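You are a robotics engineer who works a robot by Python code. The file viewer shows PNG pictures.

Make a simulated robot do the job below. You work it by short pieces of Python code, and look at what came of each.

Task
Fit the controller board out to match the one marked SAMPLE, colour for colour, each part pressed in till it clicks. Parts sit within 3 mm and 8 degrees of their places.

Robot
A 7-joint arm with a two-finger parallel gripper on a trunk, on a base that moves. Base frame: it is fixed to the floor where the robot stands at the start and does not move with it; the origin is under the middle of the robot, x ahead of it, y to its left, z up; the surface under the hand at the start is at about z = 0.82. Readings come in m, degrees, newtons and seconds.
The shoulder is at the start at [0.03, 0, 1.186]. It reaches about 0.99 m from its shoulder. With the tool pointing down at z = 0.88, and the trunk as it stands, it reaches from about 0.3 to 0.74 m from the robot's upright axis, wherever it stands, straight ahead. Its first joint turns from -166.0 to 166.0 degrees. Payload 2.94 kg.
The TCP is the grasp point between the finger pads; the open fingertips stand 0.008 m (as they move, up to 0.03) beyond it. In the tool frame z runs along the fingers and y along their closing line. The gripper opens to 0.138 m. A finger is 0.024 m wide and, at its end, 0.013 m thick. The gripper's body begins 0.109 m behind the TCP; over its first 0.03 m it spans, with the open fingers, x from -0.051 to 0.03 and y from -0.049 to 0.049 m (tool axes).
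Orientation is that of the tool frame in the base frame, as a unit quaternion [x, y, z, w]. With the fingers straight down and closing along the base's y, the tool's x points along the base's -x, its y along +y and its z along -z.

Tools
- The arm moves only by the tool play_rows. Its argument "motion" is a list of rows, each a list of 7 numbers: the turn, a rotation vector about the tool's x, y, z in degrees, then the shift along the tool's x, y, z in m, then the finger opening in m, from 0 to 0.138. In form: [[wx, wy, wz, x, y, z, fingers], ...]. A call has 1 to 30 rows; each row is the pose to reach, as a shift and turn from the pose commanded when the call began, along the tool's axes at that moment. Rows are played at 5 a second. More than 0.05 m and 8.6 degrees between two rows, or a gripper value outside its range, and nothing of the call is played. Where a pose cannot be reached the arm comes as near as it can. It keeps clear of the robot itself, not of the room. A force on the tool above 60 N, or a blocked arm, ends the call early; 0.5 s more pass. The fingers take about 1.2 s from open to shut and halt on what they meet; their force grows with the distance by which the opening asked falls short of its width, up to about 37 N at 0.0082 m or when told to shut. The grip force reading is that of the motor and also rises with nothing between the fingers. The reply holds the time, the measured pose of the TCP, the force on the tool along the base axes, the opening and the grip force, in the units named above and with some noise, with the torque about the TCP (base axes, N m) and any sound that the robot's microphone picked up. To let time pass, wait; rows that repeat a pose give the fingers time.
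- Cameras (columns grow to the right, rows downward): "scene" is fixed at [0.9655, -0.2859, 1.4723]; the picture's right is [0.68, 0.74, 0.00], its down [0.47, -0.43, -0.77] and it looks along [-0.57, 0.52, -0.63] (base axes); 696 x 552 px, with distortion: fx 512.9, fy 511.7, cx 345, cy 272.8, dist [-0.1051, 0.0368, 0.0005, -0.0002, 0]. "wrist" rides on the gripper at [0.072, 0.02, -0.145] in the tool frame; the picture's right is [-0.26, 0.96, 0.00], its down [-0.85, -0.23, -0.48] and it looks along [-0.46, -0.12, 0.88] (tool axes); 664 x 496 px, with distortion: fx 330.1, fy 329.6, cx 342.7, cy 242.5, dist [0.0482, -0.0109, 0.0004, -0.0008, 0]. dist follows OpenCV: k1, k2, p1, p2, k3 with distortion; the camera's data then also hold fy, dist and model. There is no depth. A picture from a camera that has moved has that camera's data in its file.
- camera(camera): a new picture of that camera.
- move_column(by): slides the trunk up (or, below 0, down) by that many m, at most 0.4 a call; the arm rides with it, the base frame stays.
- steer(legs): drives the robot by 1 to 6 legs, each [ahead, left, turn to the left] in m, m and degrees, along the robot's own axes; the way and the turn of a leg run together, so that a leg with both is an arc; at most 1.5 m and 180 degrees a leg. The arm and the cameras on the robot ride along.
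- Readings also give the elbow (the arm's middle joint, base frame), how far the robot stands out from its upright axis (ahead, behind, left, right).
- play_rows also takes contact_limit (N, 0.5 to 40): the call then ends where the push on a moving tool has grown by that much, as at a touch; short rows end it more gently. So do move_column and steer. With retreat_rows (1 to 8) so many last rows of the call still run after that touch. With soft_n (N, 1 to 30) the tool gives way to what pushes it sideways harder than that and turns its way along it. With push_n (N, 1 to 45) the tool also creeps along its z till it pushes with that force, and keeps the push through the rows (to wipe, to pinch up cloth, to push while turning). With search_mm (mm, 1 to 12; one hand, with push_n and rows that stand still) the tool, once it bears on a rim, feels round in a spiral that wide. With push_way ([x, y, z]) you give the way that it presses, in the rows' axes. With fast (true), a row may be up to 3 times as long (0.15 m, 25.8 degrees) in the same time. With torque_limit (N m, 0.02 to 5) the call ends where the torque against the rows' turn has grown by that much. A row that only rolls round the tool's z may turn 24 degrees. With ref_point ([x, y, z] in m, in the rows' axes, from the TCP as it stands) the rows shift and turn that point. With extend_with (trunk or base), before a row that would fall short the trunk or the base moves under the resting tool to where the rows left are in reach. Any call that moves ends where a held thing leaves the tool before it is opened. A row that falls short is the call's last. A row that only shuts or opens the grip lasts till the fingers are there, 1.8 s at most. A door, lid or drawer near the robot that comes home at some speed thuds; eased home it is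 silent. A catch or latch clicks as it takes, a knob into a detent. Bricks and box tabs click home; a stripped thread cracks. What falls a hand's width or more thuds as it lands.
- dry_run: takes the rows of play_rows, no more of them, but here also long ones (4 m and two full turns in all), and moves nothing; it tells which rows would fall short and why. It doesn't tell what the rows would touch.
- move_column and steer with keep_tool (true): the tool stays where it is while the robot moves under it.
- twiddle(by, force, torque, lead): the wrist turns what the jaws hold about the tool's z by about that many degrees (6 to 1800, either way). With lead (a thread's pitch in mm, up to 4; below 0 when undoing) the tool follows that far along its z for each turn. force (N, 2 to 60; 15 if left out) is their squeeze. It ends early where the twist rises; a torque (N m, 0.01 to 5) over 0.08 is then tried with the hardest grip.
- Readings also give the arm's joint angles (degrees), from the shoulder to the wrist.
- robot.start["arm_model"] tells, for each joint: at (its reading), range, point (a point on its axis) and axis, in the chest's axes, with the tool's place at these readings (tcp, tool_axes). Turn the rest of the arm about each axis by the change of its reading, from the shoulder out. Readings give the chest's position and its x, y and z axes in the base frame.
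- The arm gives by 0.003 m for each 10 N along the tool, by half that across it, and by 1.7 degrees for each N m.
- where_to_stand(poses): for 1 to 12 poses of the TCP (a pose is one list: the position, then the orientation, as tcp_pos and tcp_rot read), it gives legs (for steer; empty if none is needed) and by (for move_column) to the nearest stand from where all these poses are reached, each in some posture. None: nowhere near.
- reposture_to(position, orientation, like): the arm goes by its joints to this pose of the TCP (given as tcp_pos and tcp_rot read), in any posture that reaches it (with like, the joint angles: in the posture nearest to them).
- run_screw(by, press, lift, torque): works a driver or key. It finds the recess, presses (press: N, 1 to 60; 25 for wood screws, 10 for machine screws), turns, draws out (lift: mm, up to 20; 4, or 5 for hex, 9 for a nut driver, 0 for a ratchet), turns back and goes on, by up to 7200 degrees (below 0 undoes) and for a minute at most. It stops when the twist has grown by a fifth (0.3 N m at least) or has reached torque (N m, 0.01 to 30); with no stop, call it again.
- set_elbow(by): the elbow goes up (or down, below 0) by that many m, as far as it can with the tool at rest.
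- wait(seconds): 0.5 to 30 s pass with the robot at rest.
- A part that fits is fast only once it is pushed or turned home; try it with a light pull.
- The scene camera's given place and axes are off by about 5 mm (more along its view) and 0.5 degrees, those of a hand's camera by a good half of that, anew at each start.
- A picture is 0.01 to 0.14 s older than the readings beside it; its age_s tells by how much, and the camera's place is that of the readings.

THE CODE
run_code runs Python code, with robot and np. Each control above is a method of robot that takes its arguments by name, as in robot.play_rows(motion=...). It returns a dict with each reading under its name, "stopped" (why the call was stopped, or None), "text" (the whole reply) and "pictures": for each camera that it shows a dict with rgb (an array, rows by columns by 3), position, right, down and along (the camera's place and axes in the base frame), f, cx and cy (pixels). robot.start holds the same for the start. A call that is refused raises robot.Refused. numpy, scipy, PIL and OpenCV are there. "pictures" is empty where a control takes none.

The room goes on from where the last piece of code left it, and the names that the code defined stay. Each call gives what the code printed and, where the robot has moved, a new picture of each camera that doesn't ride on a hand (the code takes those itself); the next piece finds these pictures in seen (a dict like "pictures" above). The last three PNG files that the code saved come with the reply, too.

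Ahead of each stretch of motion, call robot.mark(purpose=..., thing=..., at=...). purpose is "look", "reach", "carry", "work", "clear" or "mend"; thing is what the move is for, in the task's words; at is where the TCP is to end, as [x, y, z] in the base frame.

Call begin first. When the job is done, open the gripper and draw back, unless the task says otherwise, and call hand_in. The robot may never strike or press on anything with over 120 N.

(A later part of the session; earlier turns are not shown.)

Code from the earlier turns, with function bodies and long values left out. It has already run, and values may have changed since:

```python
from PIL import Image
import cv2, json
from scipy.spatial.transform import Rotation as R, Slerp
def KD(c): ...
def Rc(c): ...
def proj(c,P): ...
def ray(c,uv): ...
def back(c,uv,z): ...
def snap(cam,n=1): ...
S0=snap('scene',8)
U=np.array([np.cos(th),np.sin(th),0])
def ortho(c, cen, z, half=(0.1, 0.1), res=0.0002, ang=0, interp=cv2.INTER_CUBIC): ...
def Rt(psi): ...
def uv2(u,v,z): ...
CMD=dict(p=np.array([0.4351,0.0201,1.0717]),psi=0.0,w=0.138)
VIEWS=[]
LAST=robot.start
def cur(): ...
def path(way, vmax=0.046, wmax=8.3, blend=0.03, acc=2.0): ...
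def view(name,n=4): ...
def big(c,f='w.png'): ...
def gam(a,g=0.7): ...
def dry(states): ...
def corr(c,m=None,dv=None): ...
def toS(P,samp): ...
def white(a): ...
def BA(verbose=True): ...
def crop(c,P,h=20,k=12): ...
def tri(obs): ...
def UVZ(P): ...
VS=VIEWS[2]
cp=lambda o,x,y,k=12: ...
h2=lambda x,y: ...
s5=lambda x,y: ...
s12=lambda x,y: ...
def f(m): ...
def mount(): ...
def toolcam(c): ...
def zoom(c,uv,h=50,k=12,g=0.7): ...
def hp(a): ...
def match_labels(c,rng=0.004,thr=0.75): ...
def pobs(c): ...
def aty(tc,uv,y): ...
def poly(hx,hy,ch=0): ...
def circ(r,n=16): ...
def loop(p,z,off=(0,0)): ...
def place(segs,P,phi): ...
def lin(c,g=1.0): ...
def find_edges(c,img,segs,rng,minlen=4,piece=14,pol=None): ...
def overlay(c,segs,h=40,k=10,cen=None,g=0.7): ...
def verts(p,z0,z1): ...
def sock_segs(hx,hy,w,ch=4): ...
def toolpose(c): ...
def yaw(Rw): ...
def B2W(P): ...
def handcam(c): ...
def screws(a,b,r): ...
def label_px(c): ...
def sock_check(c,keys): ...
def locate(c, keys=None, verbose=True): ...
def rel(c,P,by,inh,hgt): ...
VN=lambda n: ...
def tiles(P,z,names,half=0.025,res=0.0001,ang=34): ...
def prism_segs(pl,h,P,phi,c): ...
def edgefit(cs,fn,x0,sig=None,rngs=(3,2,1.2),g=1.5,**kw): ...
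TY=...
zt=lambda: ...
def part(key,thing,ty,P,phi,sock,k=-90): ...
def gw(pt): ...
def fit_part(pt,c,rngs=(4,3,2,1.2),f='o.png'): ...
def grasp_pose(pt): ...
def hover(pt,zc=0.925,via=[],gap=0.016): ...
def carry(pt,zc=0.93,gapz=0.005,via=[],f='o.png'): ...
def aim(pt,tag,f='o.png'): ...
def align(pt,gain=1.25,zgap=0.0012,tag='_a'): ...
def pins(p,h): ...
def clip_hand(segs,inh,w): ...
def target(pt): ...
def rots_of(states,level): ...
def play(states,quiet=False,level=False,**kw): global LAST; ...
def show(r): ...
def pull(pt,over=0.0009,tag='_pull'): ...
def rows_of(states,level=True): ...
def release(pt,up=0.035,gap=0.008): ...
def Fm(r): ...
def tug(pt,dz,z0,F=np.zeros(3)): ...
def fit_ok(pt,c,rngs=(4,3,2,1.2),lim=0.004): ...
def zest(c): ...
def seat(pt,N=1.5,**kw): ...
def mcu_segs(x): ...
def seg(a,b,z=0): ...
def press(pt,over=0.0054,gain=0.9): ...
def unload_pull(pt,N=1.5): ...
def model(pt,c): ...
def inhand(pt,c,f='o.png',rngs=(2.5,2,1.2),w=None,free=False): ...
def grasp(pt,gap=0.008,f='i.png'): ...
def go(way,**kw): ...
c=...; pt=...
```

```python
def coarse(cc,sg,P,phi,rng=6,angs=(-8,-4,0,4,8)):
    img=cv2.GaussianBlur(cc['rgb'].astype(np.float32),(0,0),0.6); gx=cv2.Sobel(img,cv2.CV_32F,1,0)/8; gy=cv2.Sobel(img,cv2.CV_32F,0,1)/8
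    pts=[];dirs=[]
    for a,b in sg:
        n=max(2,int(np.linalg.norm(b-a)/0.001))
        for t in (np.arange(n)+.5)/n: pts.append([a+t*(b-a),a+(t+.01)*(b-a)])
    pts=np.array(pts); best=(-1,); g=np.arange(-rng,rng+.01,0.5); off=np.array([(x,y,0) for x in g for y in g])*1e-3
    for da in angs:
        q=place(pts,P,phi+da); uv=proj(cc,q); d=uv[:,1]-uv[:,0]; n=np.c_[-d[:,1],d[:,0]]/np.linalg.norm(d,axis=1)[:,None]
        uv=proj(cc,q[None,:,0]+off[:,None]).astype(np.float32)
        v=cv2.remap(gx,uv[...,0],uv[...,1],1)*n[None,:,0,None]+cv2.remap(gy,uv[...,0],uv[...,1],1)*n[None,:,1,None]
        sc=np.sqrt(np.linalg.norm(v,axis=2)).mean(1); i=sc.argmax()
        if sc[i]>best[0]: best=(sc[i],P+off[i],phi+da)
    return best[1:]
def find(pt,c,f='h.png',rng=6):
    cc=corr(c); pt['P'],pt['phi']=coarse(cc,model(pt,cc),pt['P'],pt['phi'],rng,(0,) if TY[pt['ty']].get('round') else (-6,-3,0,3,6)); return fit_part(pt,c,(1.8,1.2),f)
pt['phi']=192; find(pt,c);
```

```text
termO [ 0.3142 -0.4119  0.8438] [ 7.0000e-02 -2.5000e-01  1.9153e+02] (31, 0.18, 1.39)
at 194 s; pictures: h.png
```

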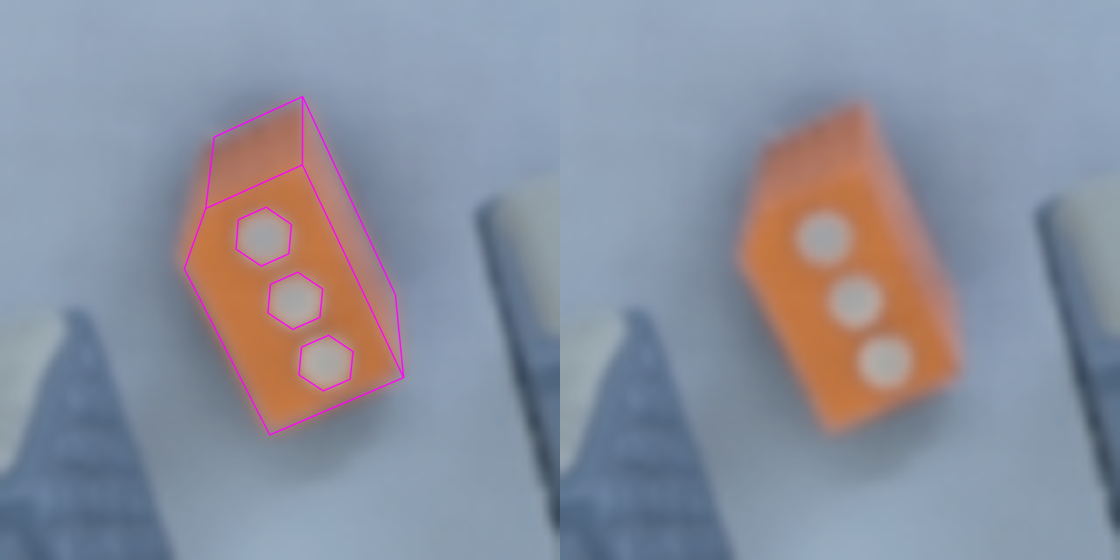

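```python
grasp(pt)
c=carry(pt,zc=0.935)
```

```text
t 195.1 tcp [0.4919, -0.1662, 0.8593] rot [0.775, -0.632, 0.001, 0.0] F [0.1, 0.8, 0.6] w 0.0216 g 0.0 J [38, 48, 23, 104, -31, 35, -97] 
in hand [-0.31, 0.29, -14.57, 90.11] (24, 0.11, 1.52)
t 195.8 tcp [0.4919, -0.1662, 0.8596] rot [0.775, -0.632, 0.001, 0.001] F [0.12, 0.21, -0.24] w 0.0131 g 36.7 J [38, 48, 23, 104, -31, 35, -97] 
in hand [0.2, 0.09, -14.8, 90.04] (12, 0.13, 1.5)
t 201.1 tcp [0.3401, 0.3401, 0.8831] rot [0.466, 0.885, 0.003, 0.001] F [-0.8, 0.0, 0.3] w 0.0131 g 36.8 J [-54, 40, -8, 111, 10, 30, 95] 
termO_s 6 labels, rms 0.04 [-0.73  0.5   0.13] [-0.1  -0.02  0.04]
tool-cmd [-0.4  0.7  0.2] read-cmd [-1.  -0.6 -0.1] bottom-socket [-0.2   0.74  5.19] yaw 0.42 tilt [0.38 0.13]
at 201 s; pictures: scene, g.png, i.png, o.png
```

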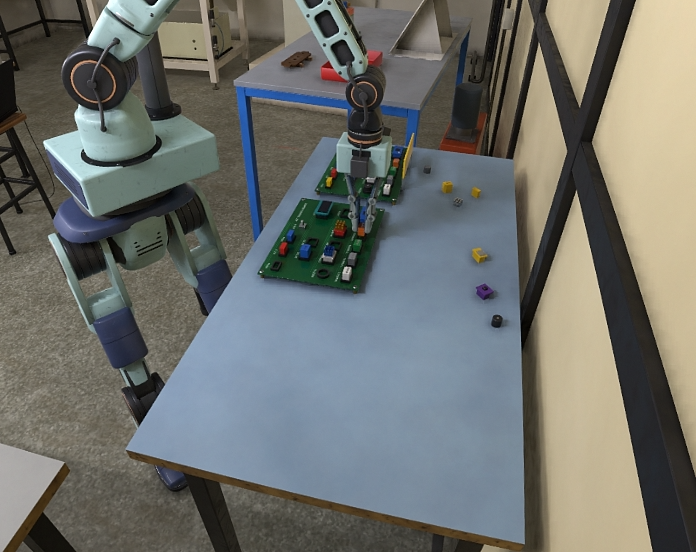

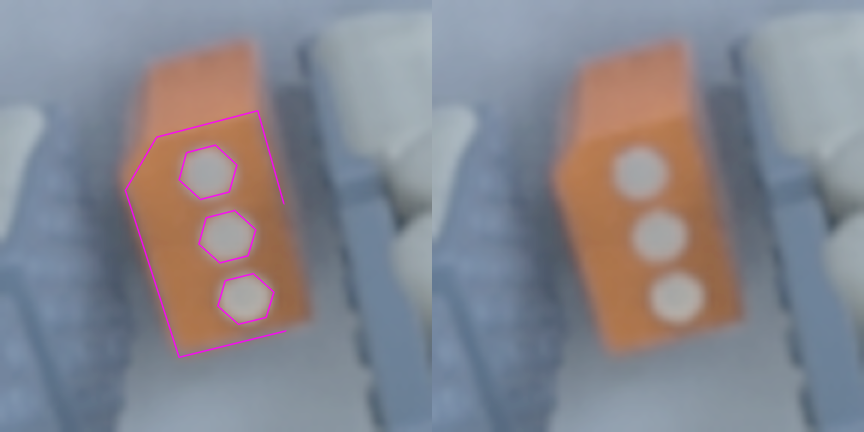

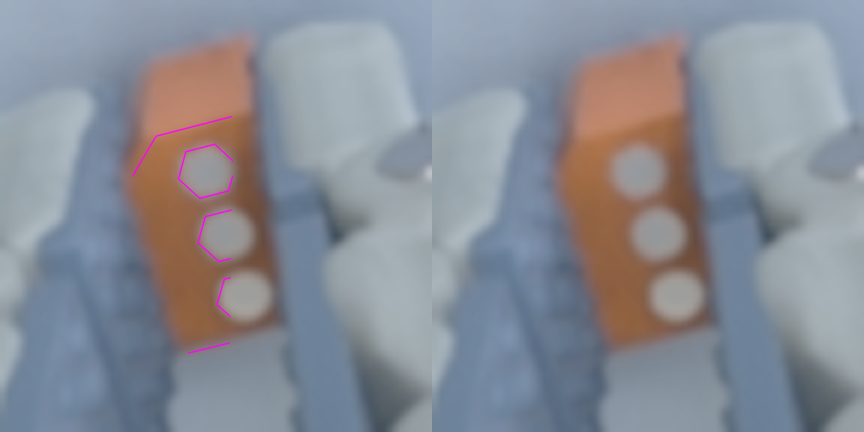

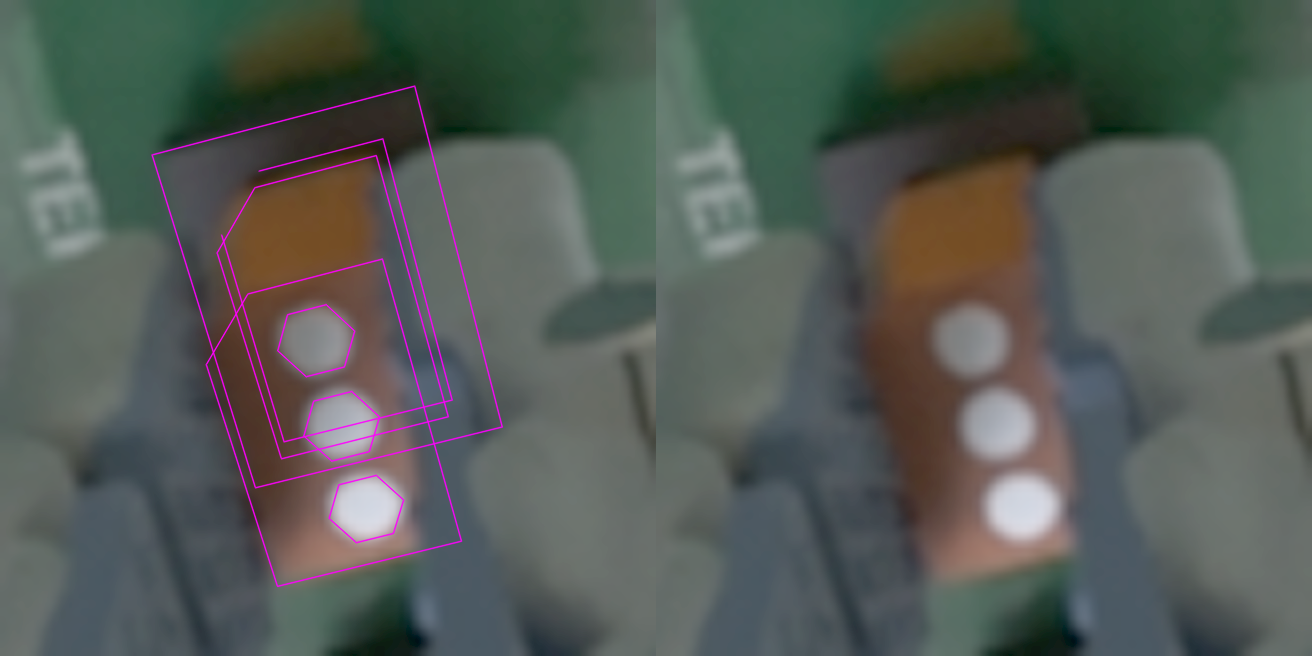

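```python
r=seat(pt,N=1.0,gain=1.1)
S2=snap('scene',10)
print('buzz',UVZ(back(corr(VN('termGy_h')),h2(1019,135),zt()+0.0168)),UVZ(back(corr(VN('termG_h')),h2(947,480),zt()+0.0168)))
print('drvP',UVZ(back(corr(VN('termG_h')),h2(831,282),zt()+0.017)))
print('sign',[UVZ(tri([(VS,a),(S0,b)])[0]) for a,b in[(h2(838,683),s12(1303,98)),(h2(441,655),s12(1185,492)),(h2(473,577),s12(1178,640))]])
Image.fromarray(np.vstack([tiles(uv2(0.66,0.30,0),zt()+0.0137,['S','sample','termW_h'],0.03,0.00016),np.hstack([tiles(uv2(0.63,0.365,0),zt()+0.0233,['S','sample'],0.03,0.00016),tiles(uv2(0.575,0.445,0),zt()+0.016,['S'],0.03,0.00016)]),np.hstack([tiles(uv2(0.70,0.36,0),zt()+0.0193,['S','sample'],0.03,0.00016),tiles(uv2(0.358,0.43,0),0.865,['sample'],0.03,0.00016)]),tiles(uv2(0.342,0.097,0),0.858,['board','drvR_s','termG_s'],0.015,0.00008)])).save('o.png')
print(LAST['text'])
```

```text
t 203.2 tcp [0.3413, 0.3409, 0.873] rot [0.47, 0.883, 0.001, -0.002] F [-0.84, -1.32, 12.67] w 0.0131 g 37.1 J [-54, 42, -8, 110, 11, 29, 95] heard: snap
termO_p 6 labels, rms 0.04 [ 0.46  0.01 -0.53] [-0.01 -0.   -0.06]
tool-cmd [0.1 0.4 5.6] read-cmd [0.2 0.2 6.1] bottom-socket [ 0.21 -0.3  -5.7 ] yaw -0.06 tilt [-0.1   0.22]
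t 204.5 tcp [0.3413, 0.3409, 0.873] rot [0.47, 0.883, 0.0, -0.002] F [0.05, -0.71, 4.57] w 0.0131 g 36.5 J [-54, 42, -8, 110, 11, 30, 95] 
t 205.6 tcp [0.3413, 0.3409, 0.873] rot [0.47, 0.883, -0.002, -0.002] F [0.83, 0.37, -2.79] w 0.0131 g 37.1 J [-54, 42, -8, 110, 11, 29, 95] 
termO_pull93 6 labels, rms 0.04 [ 0.45  0.02 -0.61] [-0.01  0.   -0.08]
tool-cmd [ 0.1  0.5 -1. ] read-cmd [ 0.2  0.3 -0.5] bottom-socket [ 0.21 -0.29 -5.66] yaw -0.01 tilt [-0.15  0.19]
PULL force [ 0.83  0.37 -2.79] rose mm 0.04 None
OK
buzz [ 0.7574 -0.0884  0.8396] [ 0.757  -0.0888  0.8396]
drvP [ 0.7328 -0.0142  0.8398]
sign [array([0.525 , 0.4803, 0.9126]), array([0.5276, 0.3183, 0.9029]), array([0.524 , 0.3217, 0.8639])]
time: 205.6
tcp_pos: [0.3413, 0.3409, 0.873]
tcp_rot: [0.47, 0.883, -0.002, -0.002]
force: [0.2, 1.1, -2.7]
mean force: [0.83, 0.37, -2.79]
ft_torque: [0.04, 0.06, 0.0]
width: 0.0131
grip_force: 37.1
joint angles: [-53.7, 41.5, -7.7, 109.9, 10.7, 29.4, 94.6]
elbow: [0.1896, 0.2092, 1.4321]
joints allow a turn about the tool's z of: [120.0, -330.0]
trunk travel left (down, up): [-0.406, 0.048]
robot x, y, heading: [0.0011, 0.0004, 0.2]
stands out: [0.398, 0.283, 0.433, 0.283]
chest position: [0.0008, 0.0008, 1.1857]
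chest axes: [[1.0, 0.0, -0.0002], [0.0, 1.0, -0.0002], [0.0002, 0.0002, 1.0]]
at 206 s; pictures: scene, p.png, o.png
```

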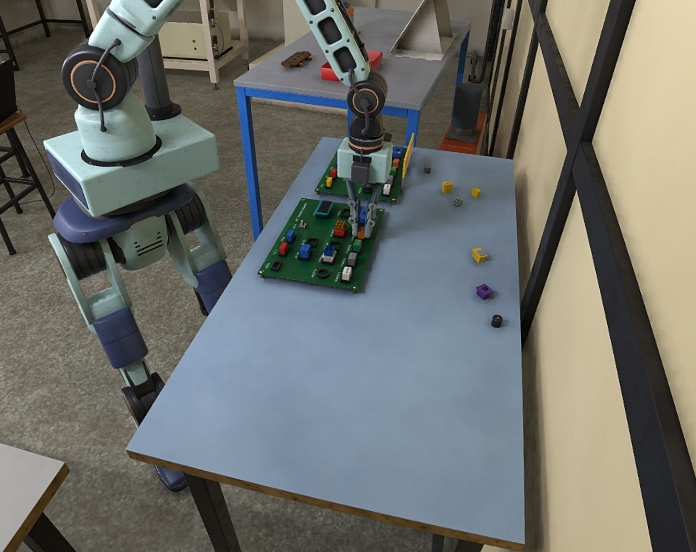

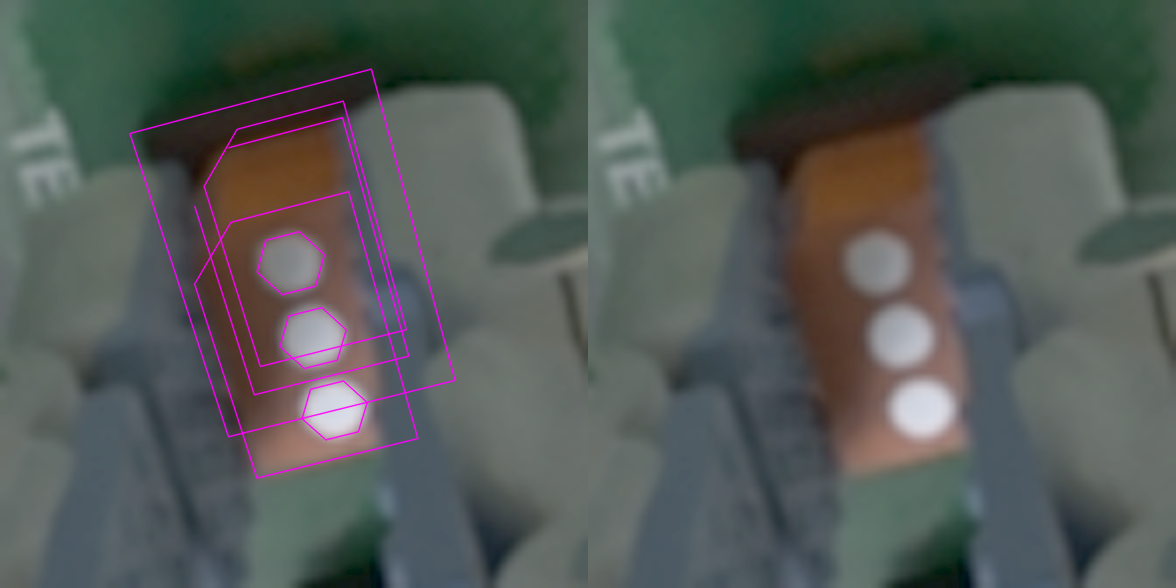

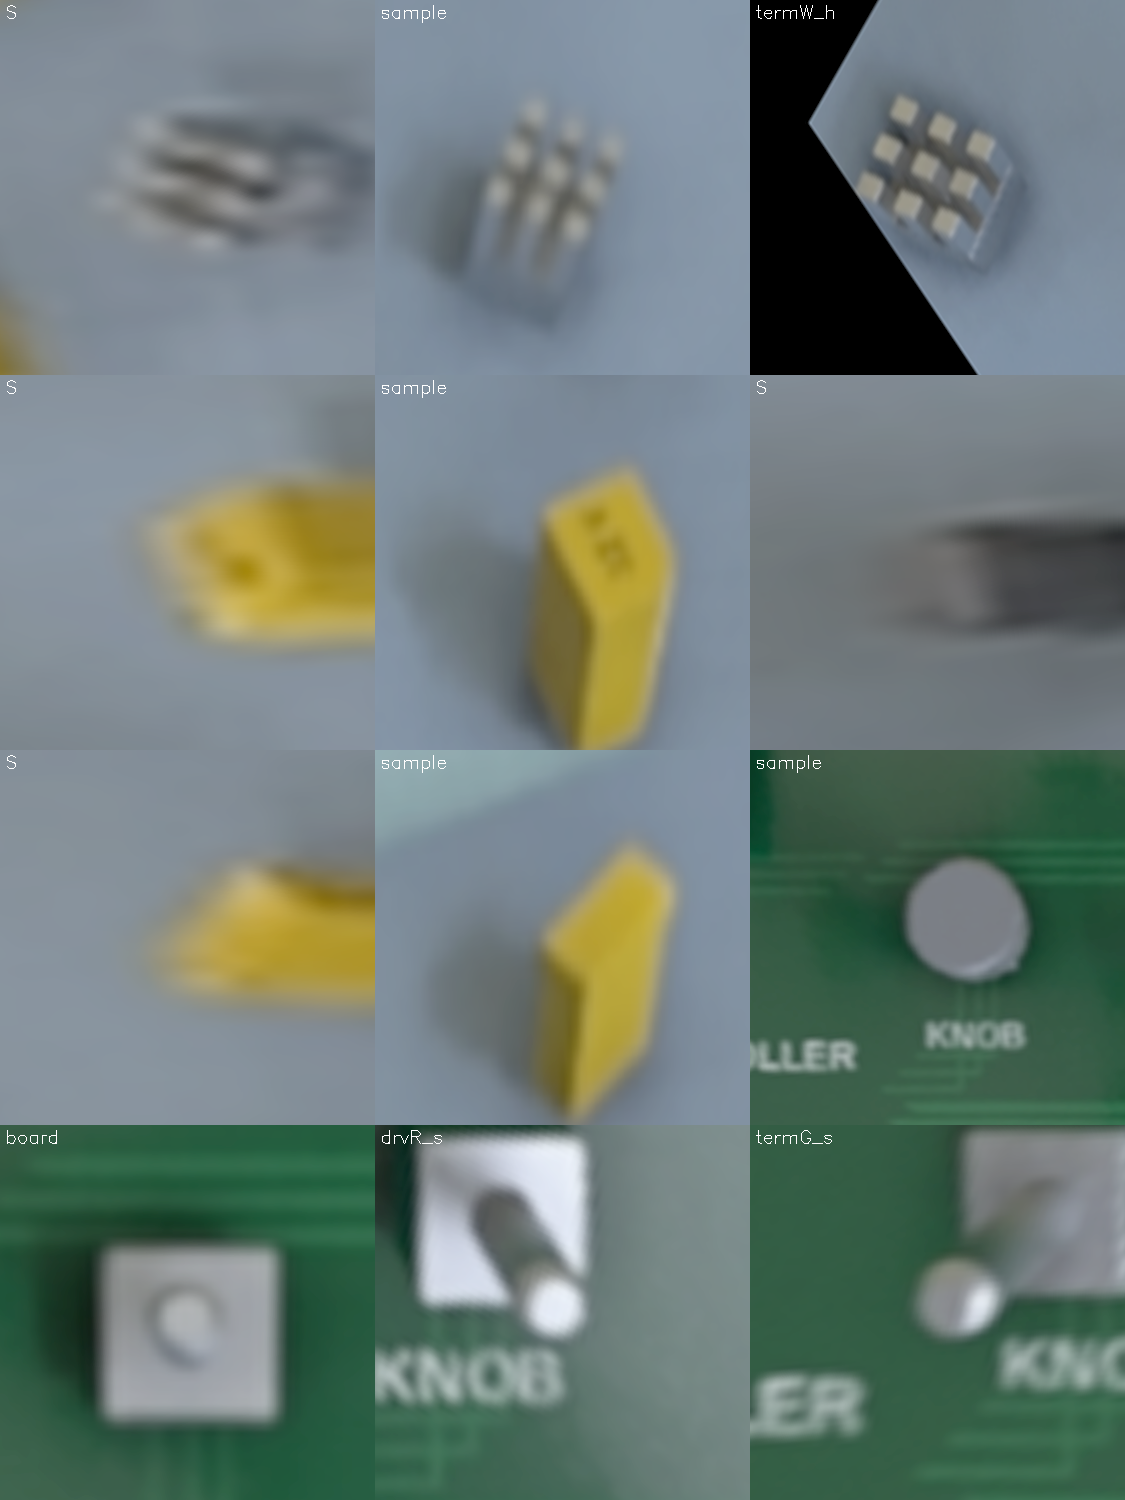

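```python
release(pt,up=0.06)
robot.mark(purpose='reach',thing='buzzer',at=[float(a) for a in uv2(0.757,-0.0886,0.858)])
def stand(legs):
    global LAST
    r=robot.steer(legs=legs,keep_tool=True); LAST=r; print(r['text'])
    c=view('stand%d'%len(VIEWS),4); locate(c); p,Rw=toolpose(c); print('before',CMD['p'].round(4),CMD['psi'],'seen',p.round(4),yaw(Rw))
    Rm=R.from_quat([Rw.as_quat(),r['tcp_rot']]).mean()
    CMD.update(p=(p+np.array(r['tcp_pos']))/2,R=Rm,psi=CMD['psi']+(yaw(Rm)-CMD['psi']+180)%360-180); c['cmd']=cur()
    x,y,h=r['robot x, y, heading']; print('shoulder',UVZ([x+0.03*np.cos(np.radians(h)),y+0.03*np.sin(np.radians(h)),0])); return c
c=stand([[0.0525,0.016,33.8]]); big(c)
```

```text
t 207.2 tcp [0.3406, 0.3404, 0.9334] rot [0.47, 0.883, -0.001, -0.002] F [0.2, 0.0, -0.2] w 0.0206 g 0.0 J [-55, 34, -10, 110, 9, 37, 96] 
time: 212.4
tcp_pos: [0.3408, 0.3392, 0.9328]
tcp_rot: [0.475, 0.88, -0.001, 0.0]
force: [-0.2, 0.6, 0.4]
ft_torque: [0.02, -0.03, 0.01]
width: 0.0206
grip_force: 0.1
joint angles: [-30.0, 28.4, -19.0, 122.8, 17.4, 31.3, 88.3]
elbow: [0.1683, 0.2211, 1.4858]
trunk travel left (down, up): [-0.407, 0.047]
robot x, y, heading: [0.0456, 0.0297, 33.3]
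stands out: [0.466, 0.283, 0.283, 0.283]
chest position: [0.0454, 0.0282, 1.1855]
chest axes: [[0.834, 0.5518, 0.0005], [-0.5518, 0.834, 0.0002], [-0.0003, -0.0004, 1.0]]
stand94 10 labels, rms 0.04 [ 0.67 -1.63 -0.12] [ 0.12  0.16 -0.31]
before [0.3413 0.3405 0.933 ] -56.40852219055225 seen [0.3422 0.3393 0.9332] -56.382106360610265
shoulder [ 0.0844 -0.0012  0.    ]
at 212 s; pictures: scene, w.png
```

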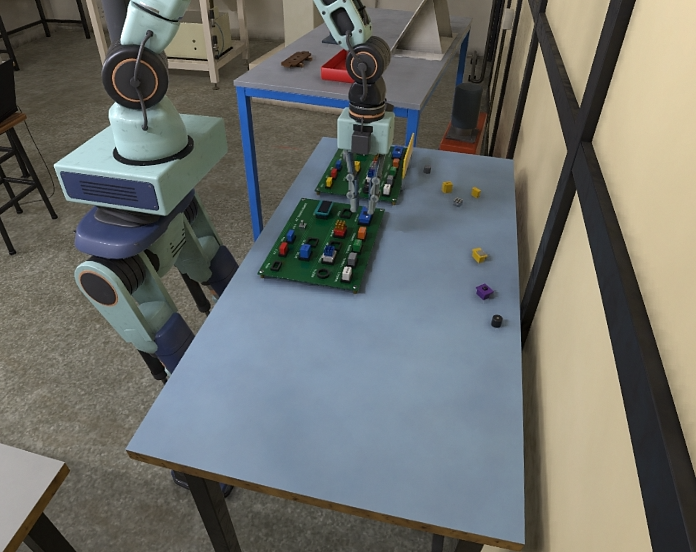

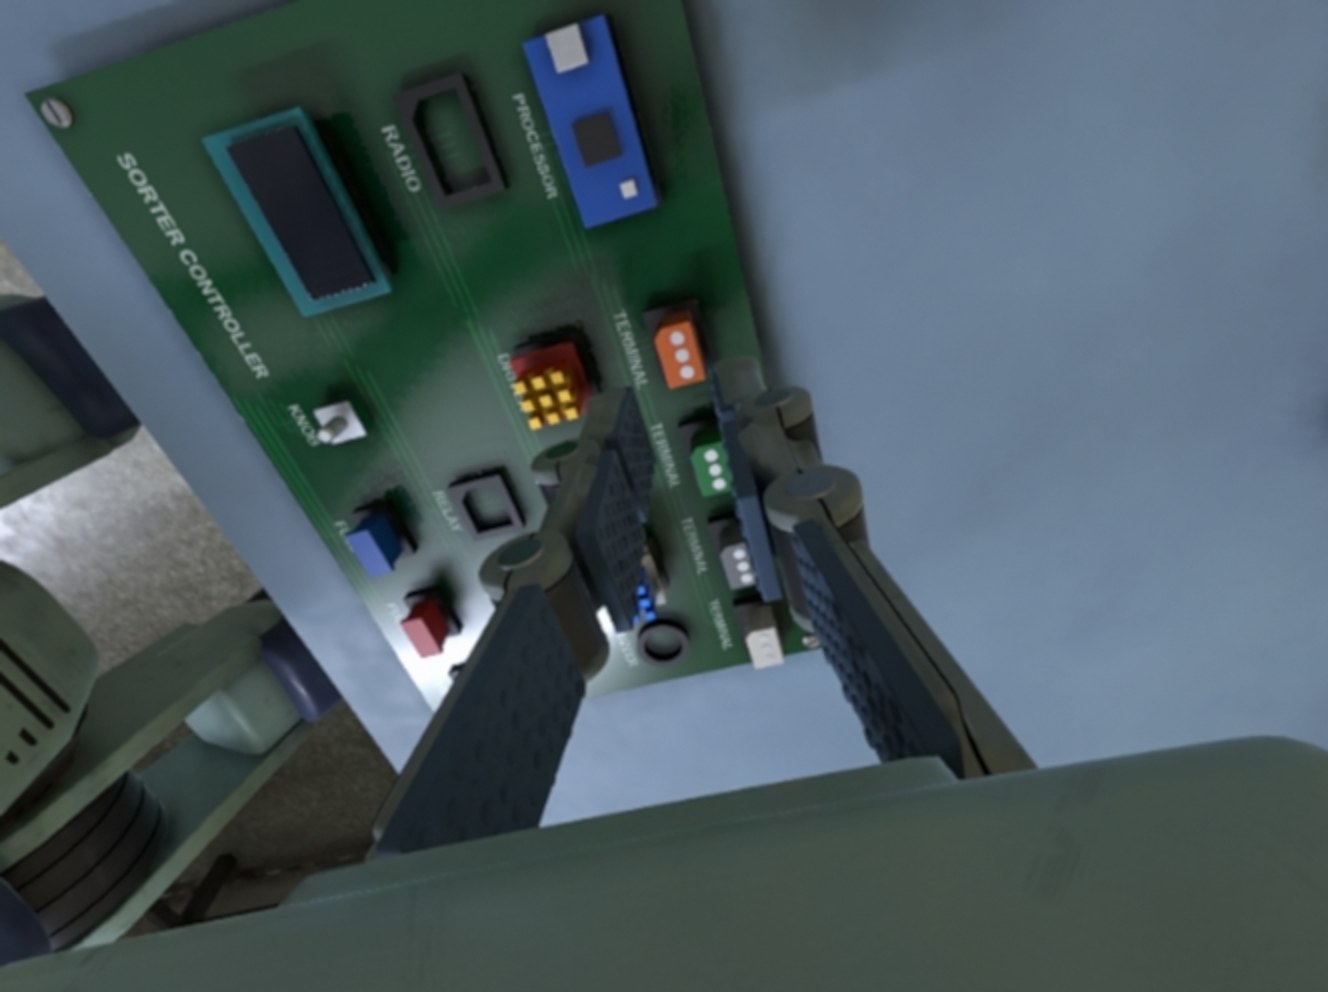

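```python
cm=corr(VN('mcu_h'))
for q in [(130,0),(425,215),(0,50),(418,272)]: print(q,UVZ(back(cm,h2(*q),0.0)))
ct=corr(VN('termO_h'))
for q in [(0,80),(400,372),(0,150),(380,405)]: print(q,UVZ(back(ct,h2(*q),0.0)))
# brace that passes behind the table: its edge in the wrist picture against the scene picture
cg=corr(VN('termG_h')); cs=corr(S0); im=np.ascontiguousarray(cv2.resize(S0['rgb'],None,fx=2,fy=2))
for q in [(1060,178),(1325,211)]:
    d=ray(cg,h2(*q))[0]
    for u,col in [(0.82,(255,0,0)),(0.84,(0,255,0)),(0.86,(0,128,255)),(0.88,(255,0,255))]:
        P=cg['position']+d*(u-cg['position']@U)/(d@U); uv=proj(cs,P); print(q,UVZ(P),uv.round()); cv2.circle(im,tuple(int(a*2) for a in uv),4,col,-1)
Image.fromarray(im).save('o.png')
```

```text
(130, 0) [ 0.7134 -1.0758  0.    ]
(425, 215) [ 0.7871 -0.6947  0.    ]
(0, 50) [ 0.8427 -1.2112  0.    ]
(418, 272) [ 0.8688 -0.6822  0.    ]
(0, 80) [ 0.8246 -1.1113  0.    ]
(400, 372) [ 0.8234 -0.5441  0.    ]
(0, 150) [ 0.9097 -1.0857  0.    ]
(380, 405) [ 0.8948 -0.5377  0.    ]
(1060, 178) [ 0.82   -0.0178  0.7866] [527. 318.]
(1060, 178) [ 0.84   -0.027   0.7443] [532. 338.]
(1060, 178) [ 0.86   -0.0362  0.702 ] [537. 358.]
(1060, 178) [ 0.88   -0.0454  0.6597] [542. 377.]
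(1325, 211) [ 0.82   -0.0176  0.8897] [540. 276.]
(1325, 211) [ 0.84   -0.0267  0.8651] [548. 292.]
(1325, 211) [ 0.86   -0.0358  0.8405] [556. 307.]
(1325, 211) [ 0.88   -0.045   0.8159] [564. 322.]
at 212 s; pictures: o.png
```

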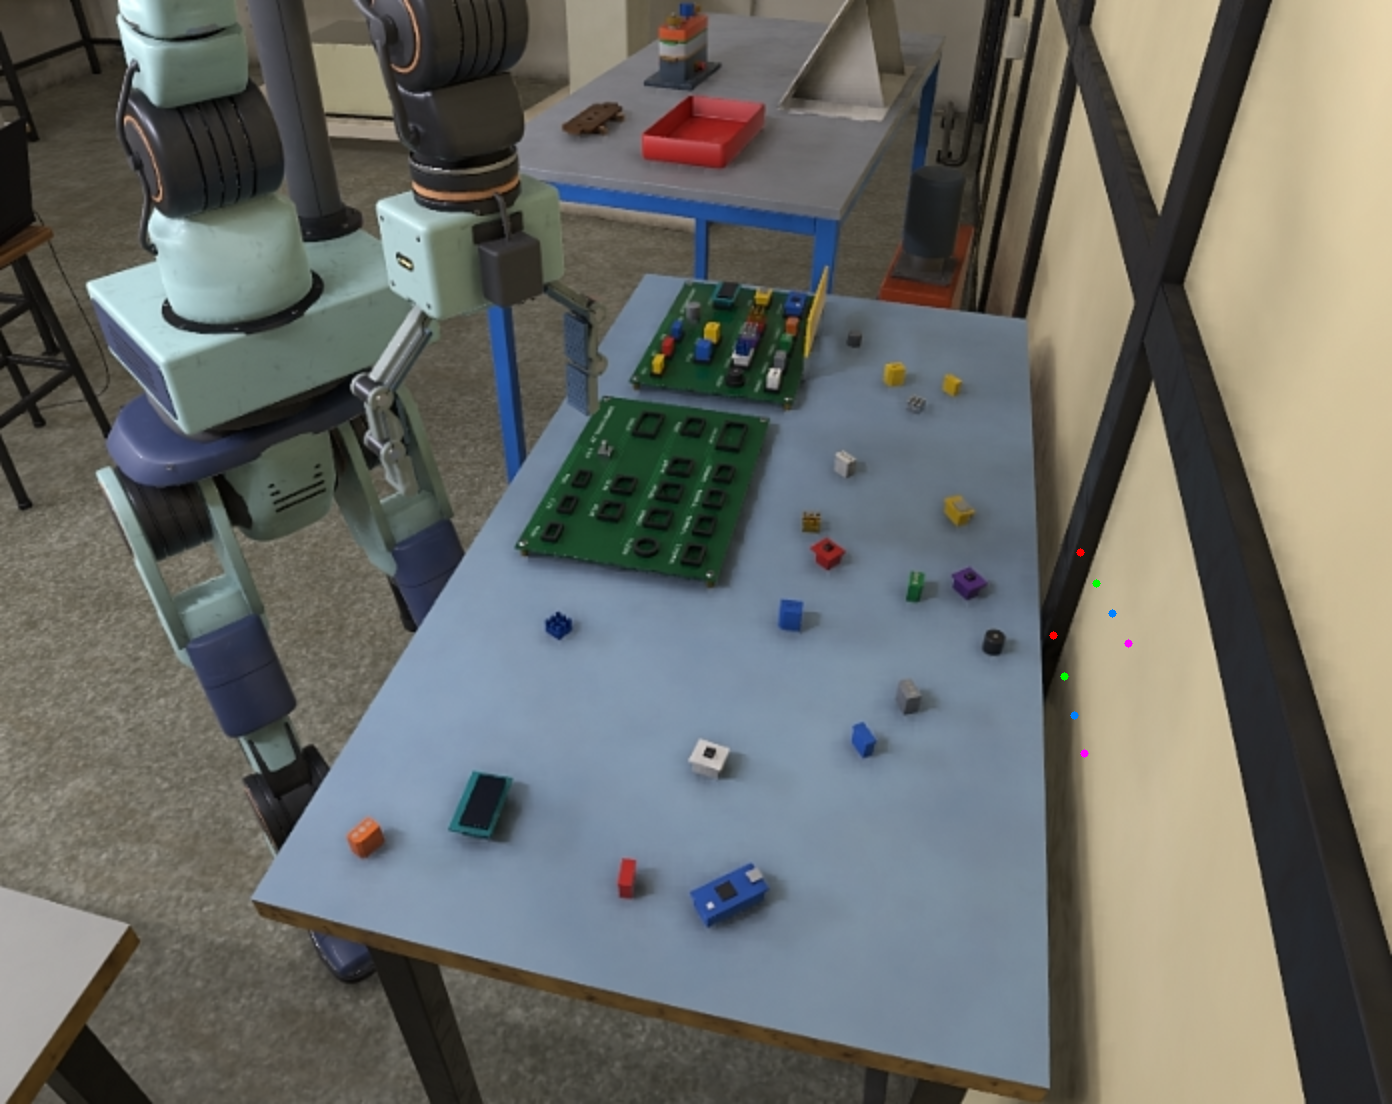

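```python
pt=part('drvP','purple driver','drv',uv2(0.7328,-0.0145,0),-104,'D2',k=90); find(pt,VN('termG_h'),None,3)
c=hover(pt,zc=0.925); find(pt,c); big(c)
cc=corr(c); ims=[overlay(cc,place(np.r_[loop(poly(11.5,13),0),loop(poly(9,10.5,4.5),-17)],pt['P'],pt['phi']+d),32,8,proj(cc,pt['P']),0.6) for d in(0,180)]
Image.fromarray(np.hstack(ims+[overlay(cc,np.zeros((0,2,3)),32,8,proj(cc,pt['P']),0.6)])).save('h.png')
p,Rw=toolpose(c); print(UVZ(p-CMD['p']),(Rw*Rt(CMD['psi']).inv()).as_rotvec(degrees=True))
```

```text
drvP [ 0.7323 -0.0146  0.8398] [   0.16    0.13 -103.73] (12, 0.1, 0.7)
t 214.8 tcp [0.616, 0.3956, 0.8853] rot [0.121, 0.993, 0.0, 0.0] F [-0.5, -0.9, 0.5] w 0.0382 g 0.0 J [-3, 63, -8, 60, 9, 57, 42] 
drvP [ 0.7332 -0.0158  0.8398] [-8.0000e-02  6.0000e-02 -1.0354e+02] (12, 0.09, 1.36)
[ 0.0009 -0.0025  0.0021] [ 0.04840018 -0.15089758 -0.19837466]
at 215 s; pictures: scene, w.png, h.png
```

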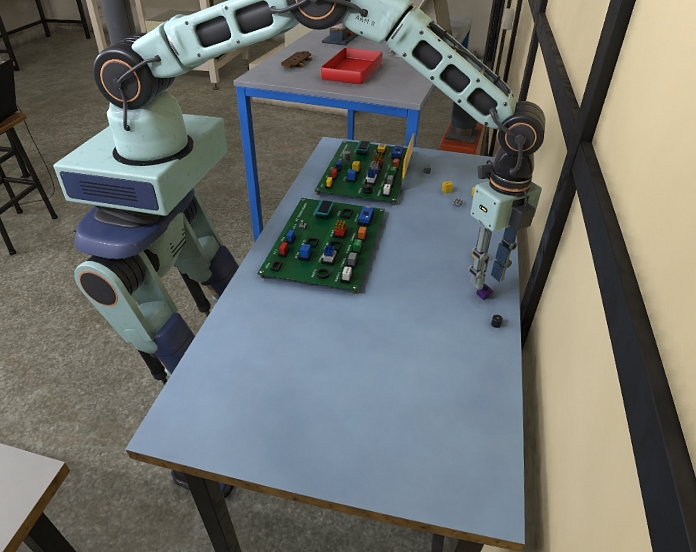

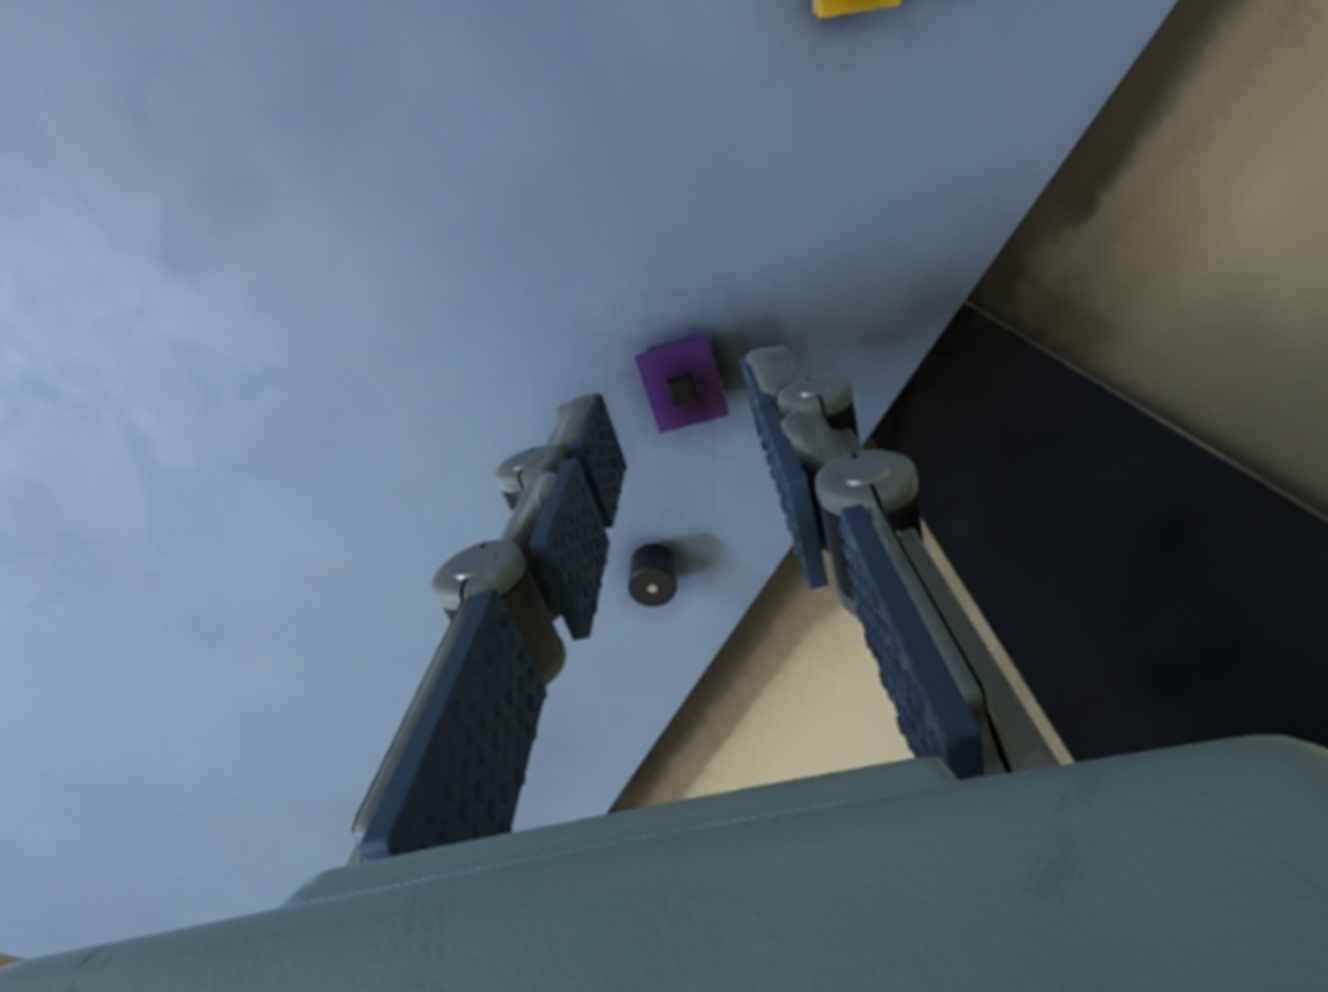

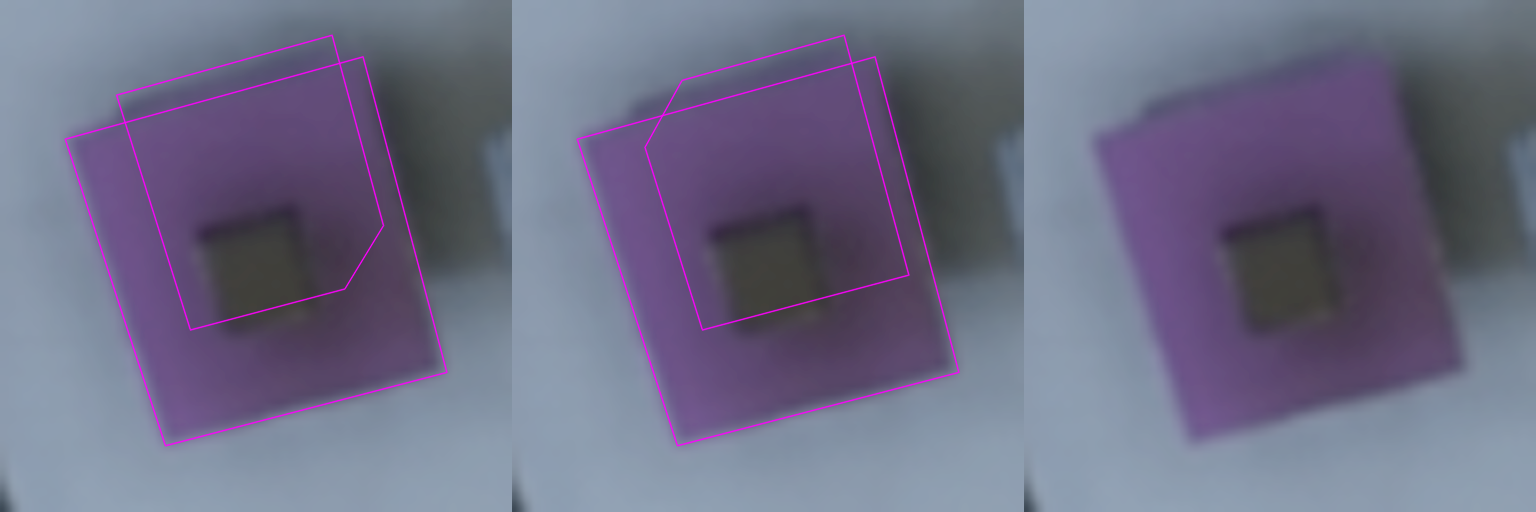

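```python
def resync(c,g=0.7):
    p,Rw=toolpose(c); p=(p+np.array(c['read']['tcp_pos']))/2; Rm=R.from_quat([Rw.as_quat(),c['read']['tcp_rot']]).mean()
    CMD['R']=R.from_rotvec(g*(Rm*CMD['R'].inv()).as_rotvec())*CMD['R']; CMD['p']=CMD['p']+g*(p-CMD['p']); CMD['psi']+=(yaw(CMD['R'])-CMD['psi']+180)%360-180; c['cmd']=cur()
resync(c)
grasp(pt)
c=carry(pt,zc=0.935)
```

```text
t 215.9 tcp [0.6174, 0.397, 0.8582] rot [0.121, 0.993, 0.0, 0.0] F [0.1, 0.6, 0.1] w 0.0323 g 0.0 J [-3, 66, -8, 59, 9, 56, 42] 
in hand [-1.22, -1.19, -18.67, -89.24] (11, 0.06, 0.55)
t 216.7 tcp [0.6153, 0.3962, 0.8584] rot [0.116, 0.993, 0.0, 0.001] F [-1.2, 0.4, 0.0] w 0.0228 g 37.1 J [-3, 66, -8, 60, 9, 55, 42] 
in hand [0.18, 0.1, -18.62, -90.01] (5, 0.3, 0.43)
t 221.3 tcp [0.328, 0.2771, 0.8828] rot [0.882, -0.472, -0.001, 0.001] F [0.0, -0.8, -0.3] w 0.0228 g 37.2 J [8, 32, 18, 132, -28, 19, -56] 
drvP_s 10 labels, rms 0.06 [0.24 0.3  0.61] [-0.19  0.18 -0.04]
tool-cmd [1.1 1.6 0.3] read-cmd [ 0.3  0.3 -0.2] bottom-socket [0.96 1.67 5.29] yaw -0.33 tilt [-0.19  0.18]
at 221 s; pictures: scene, g.png, i.png, o.png
```

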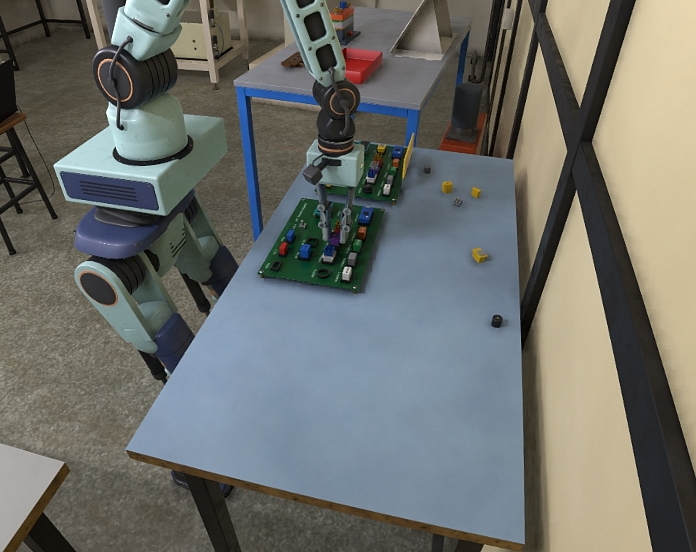

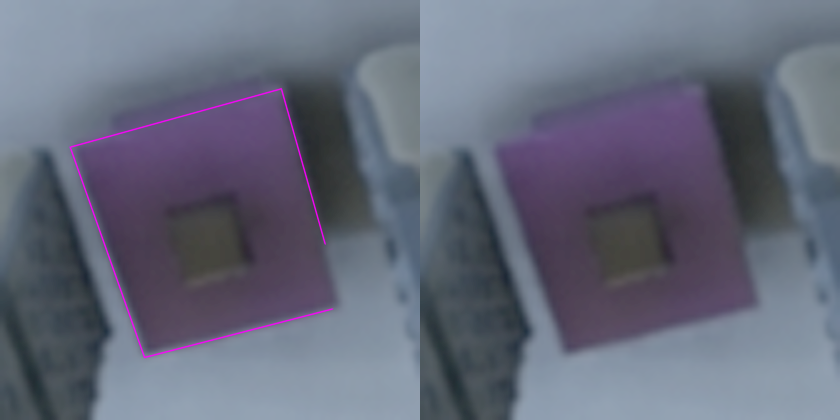

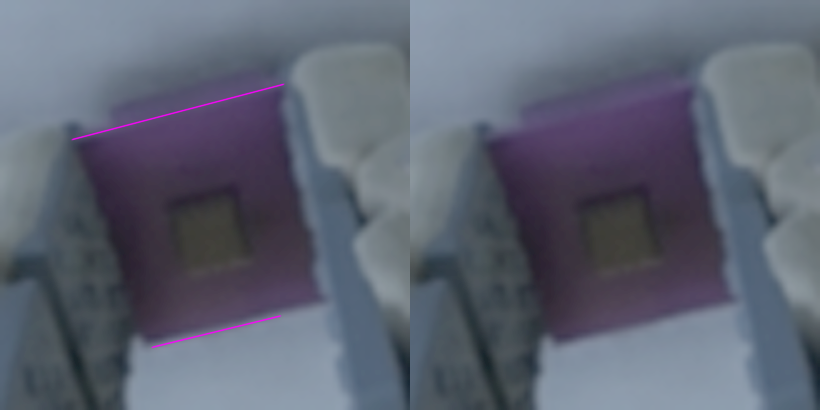

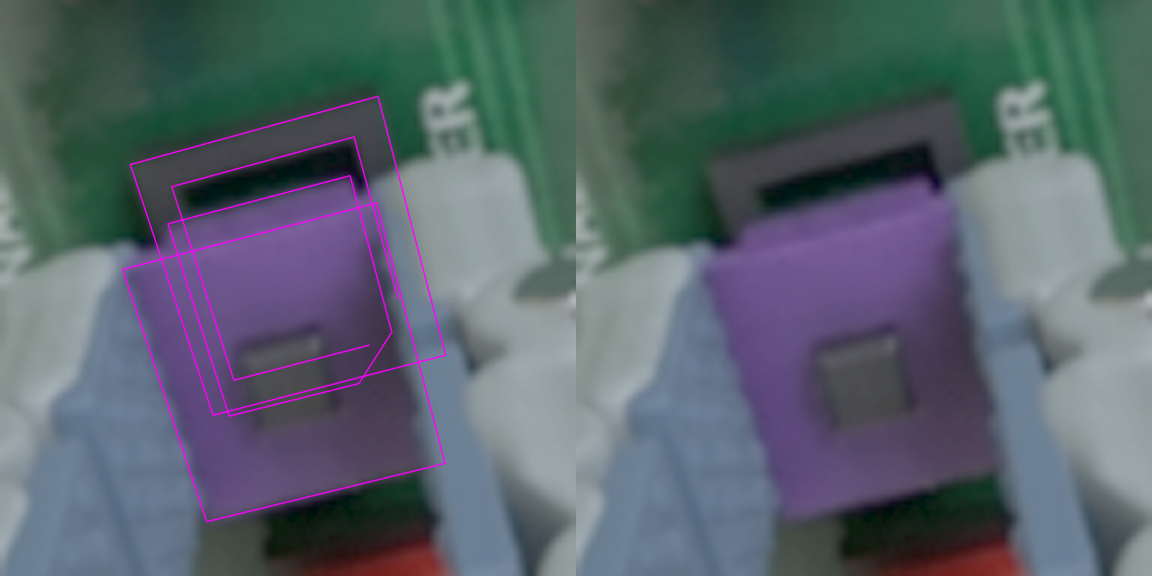

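```python
r=seat(pt,N=1.0,gain=0.9)
if pt['ok']:
    release(pt,up=0.04)
    pt=part('hsS','silver heat sink','hs',uv2(0.6633,0.302,0),9,'hD2',k=90)
    c=hover(pt,zc=0.93); find(pt,c,rng=4); big(c)
    p,Rw=toolpose(c); print(UVZ(p-CMD['p']),(Rw*Rt(CMD['psi']).inv()).as_rotvec(degrees=True))
```

```text
t 223.4 tcp [0.3279, 0.2756, 0.8736] rot [0.884, -0.468, 0.0, 0.001] F [1.19, -3.15, 17.54] w 0.0228 g 37.1 J [6, 33, 16, 132, -30, 18, -55] heard: snap
drvP_p 11 labels, rms 0.07 [0.54 0.7  0.34] [-0.09  0.02 -0.1 ]
tool-cmd [0.8 1.4 5.8] read-cmd [0.3 0.6 6.9] bottom-socket [-0.05 -0.06 -5.44] yaw 0.13 tilt [0.02 0.06]
t 224.7 tcp [0.328, 0.2756, 0.8736] rot [0.884, -0.468, -0.001, 0.001] F [0.39, -0.59, 2.78] w 0.0228 g 36.7 J [7, 33, 16, 133, -30, 18, -55] 
t 225.8 tcp [0.328, 0.2756, 0.8736] rot [0.884, -0.468, -0.001, 0.001] F [-0.28, 0.08, -3.49] w 0.0228 g 36.6 J [7, 33, 16, 133, -30, 18, -55] 
drvP_pull100 11 labels, rms 0.06 [0.74 1.48 0.7 ] [-0.14  0.03 -0.09]
tool-cmd [ 0.9  1.5 -1.7] read-cmd [ 0.3  0.6 -0.7] bottom-socket [-0.06 -0.05 -5.43] yaw 0.14 tilt [-0.09  0.13]
PULL force [-0.28  0.08 -3.49] rose mm 0.01 None
OK
t 227.2 tcp [0.3274, 0.2749, 0.9141] rot [0.884, -0.468, -0.001, 0.001] F [-0.3, 0.3, -0.9] w 0.0305 g 0.1 J [12, 27, 22, 133, -25, 24, -59] 
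t 230.0 tcp [0.3802, 0.6206, 0.8798] rot [0.759, -0.651, 0.002, 0.001] F [0.4, -0.6, 0.8] w 0.0305 g 0.0 J [-20, 66, 17, 58, -18, 59, -28] 
hsS [0.6633 0.3008 0.8365] [ 0.18 -0.    9.52] (36, 0.2, 0.85)
[ 0.0002  0.0005 -0.0007] [-0.18497391 -0.04058445 -0.31304576]
at 230 s; pictures: scene, p.png, h.png, w.png
```

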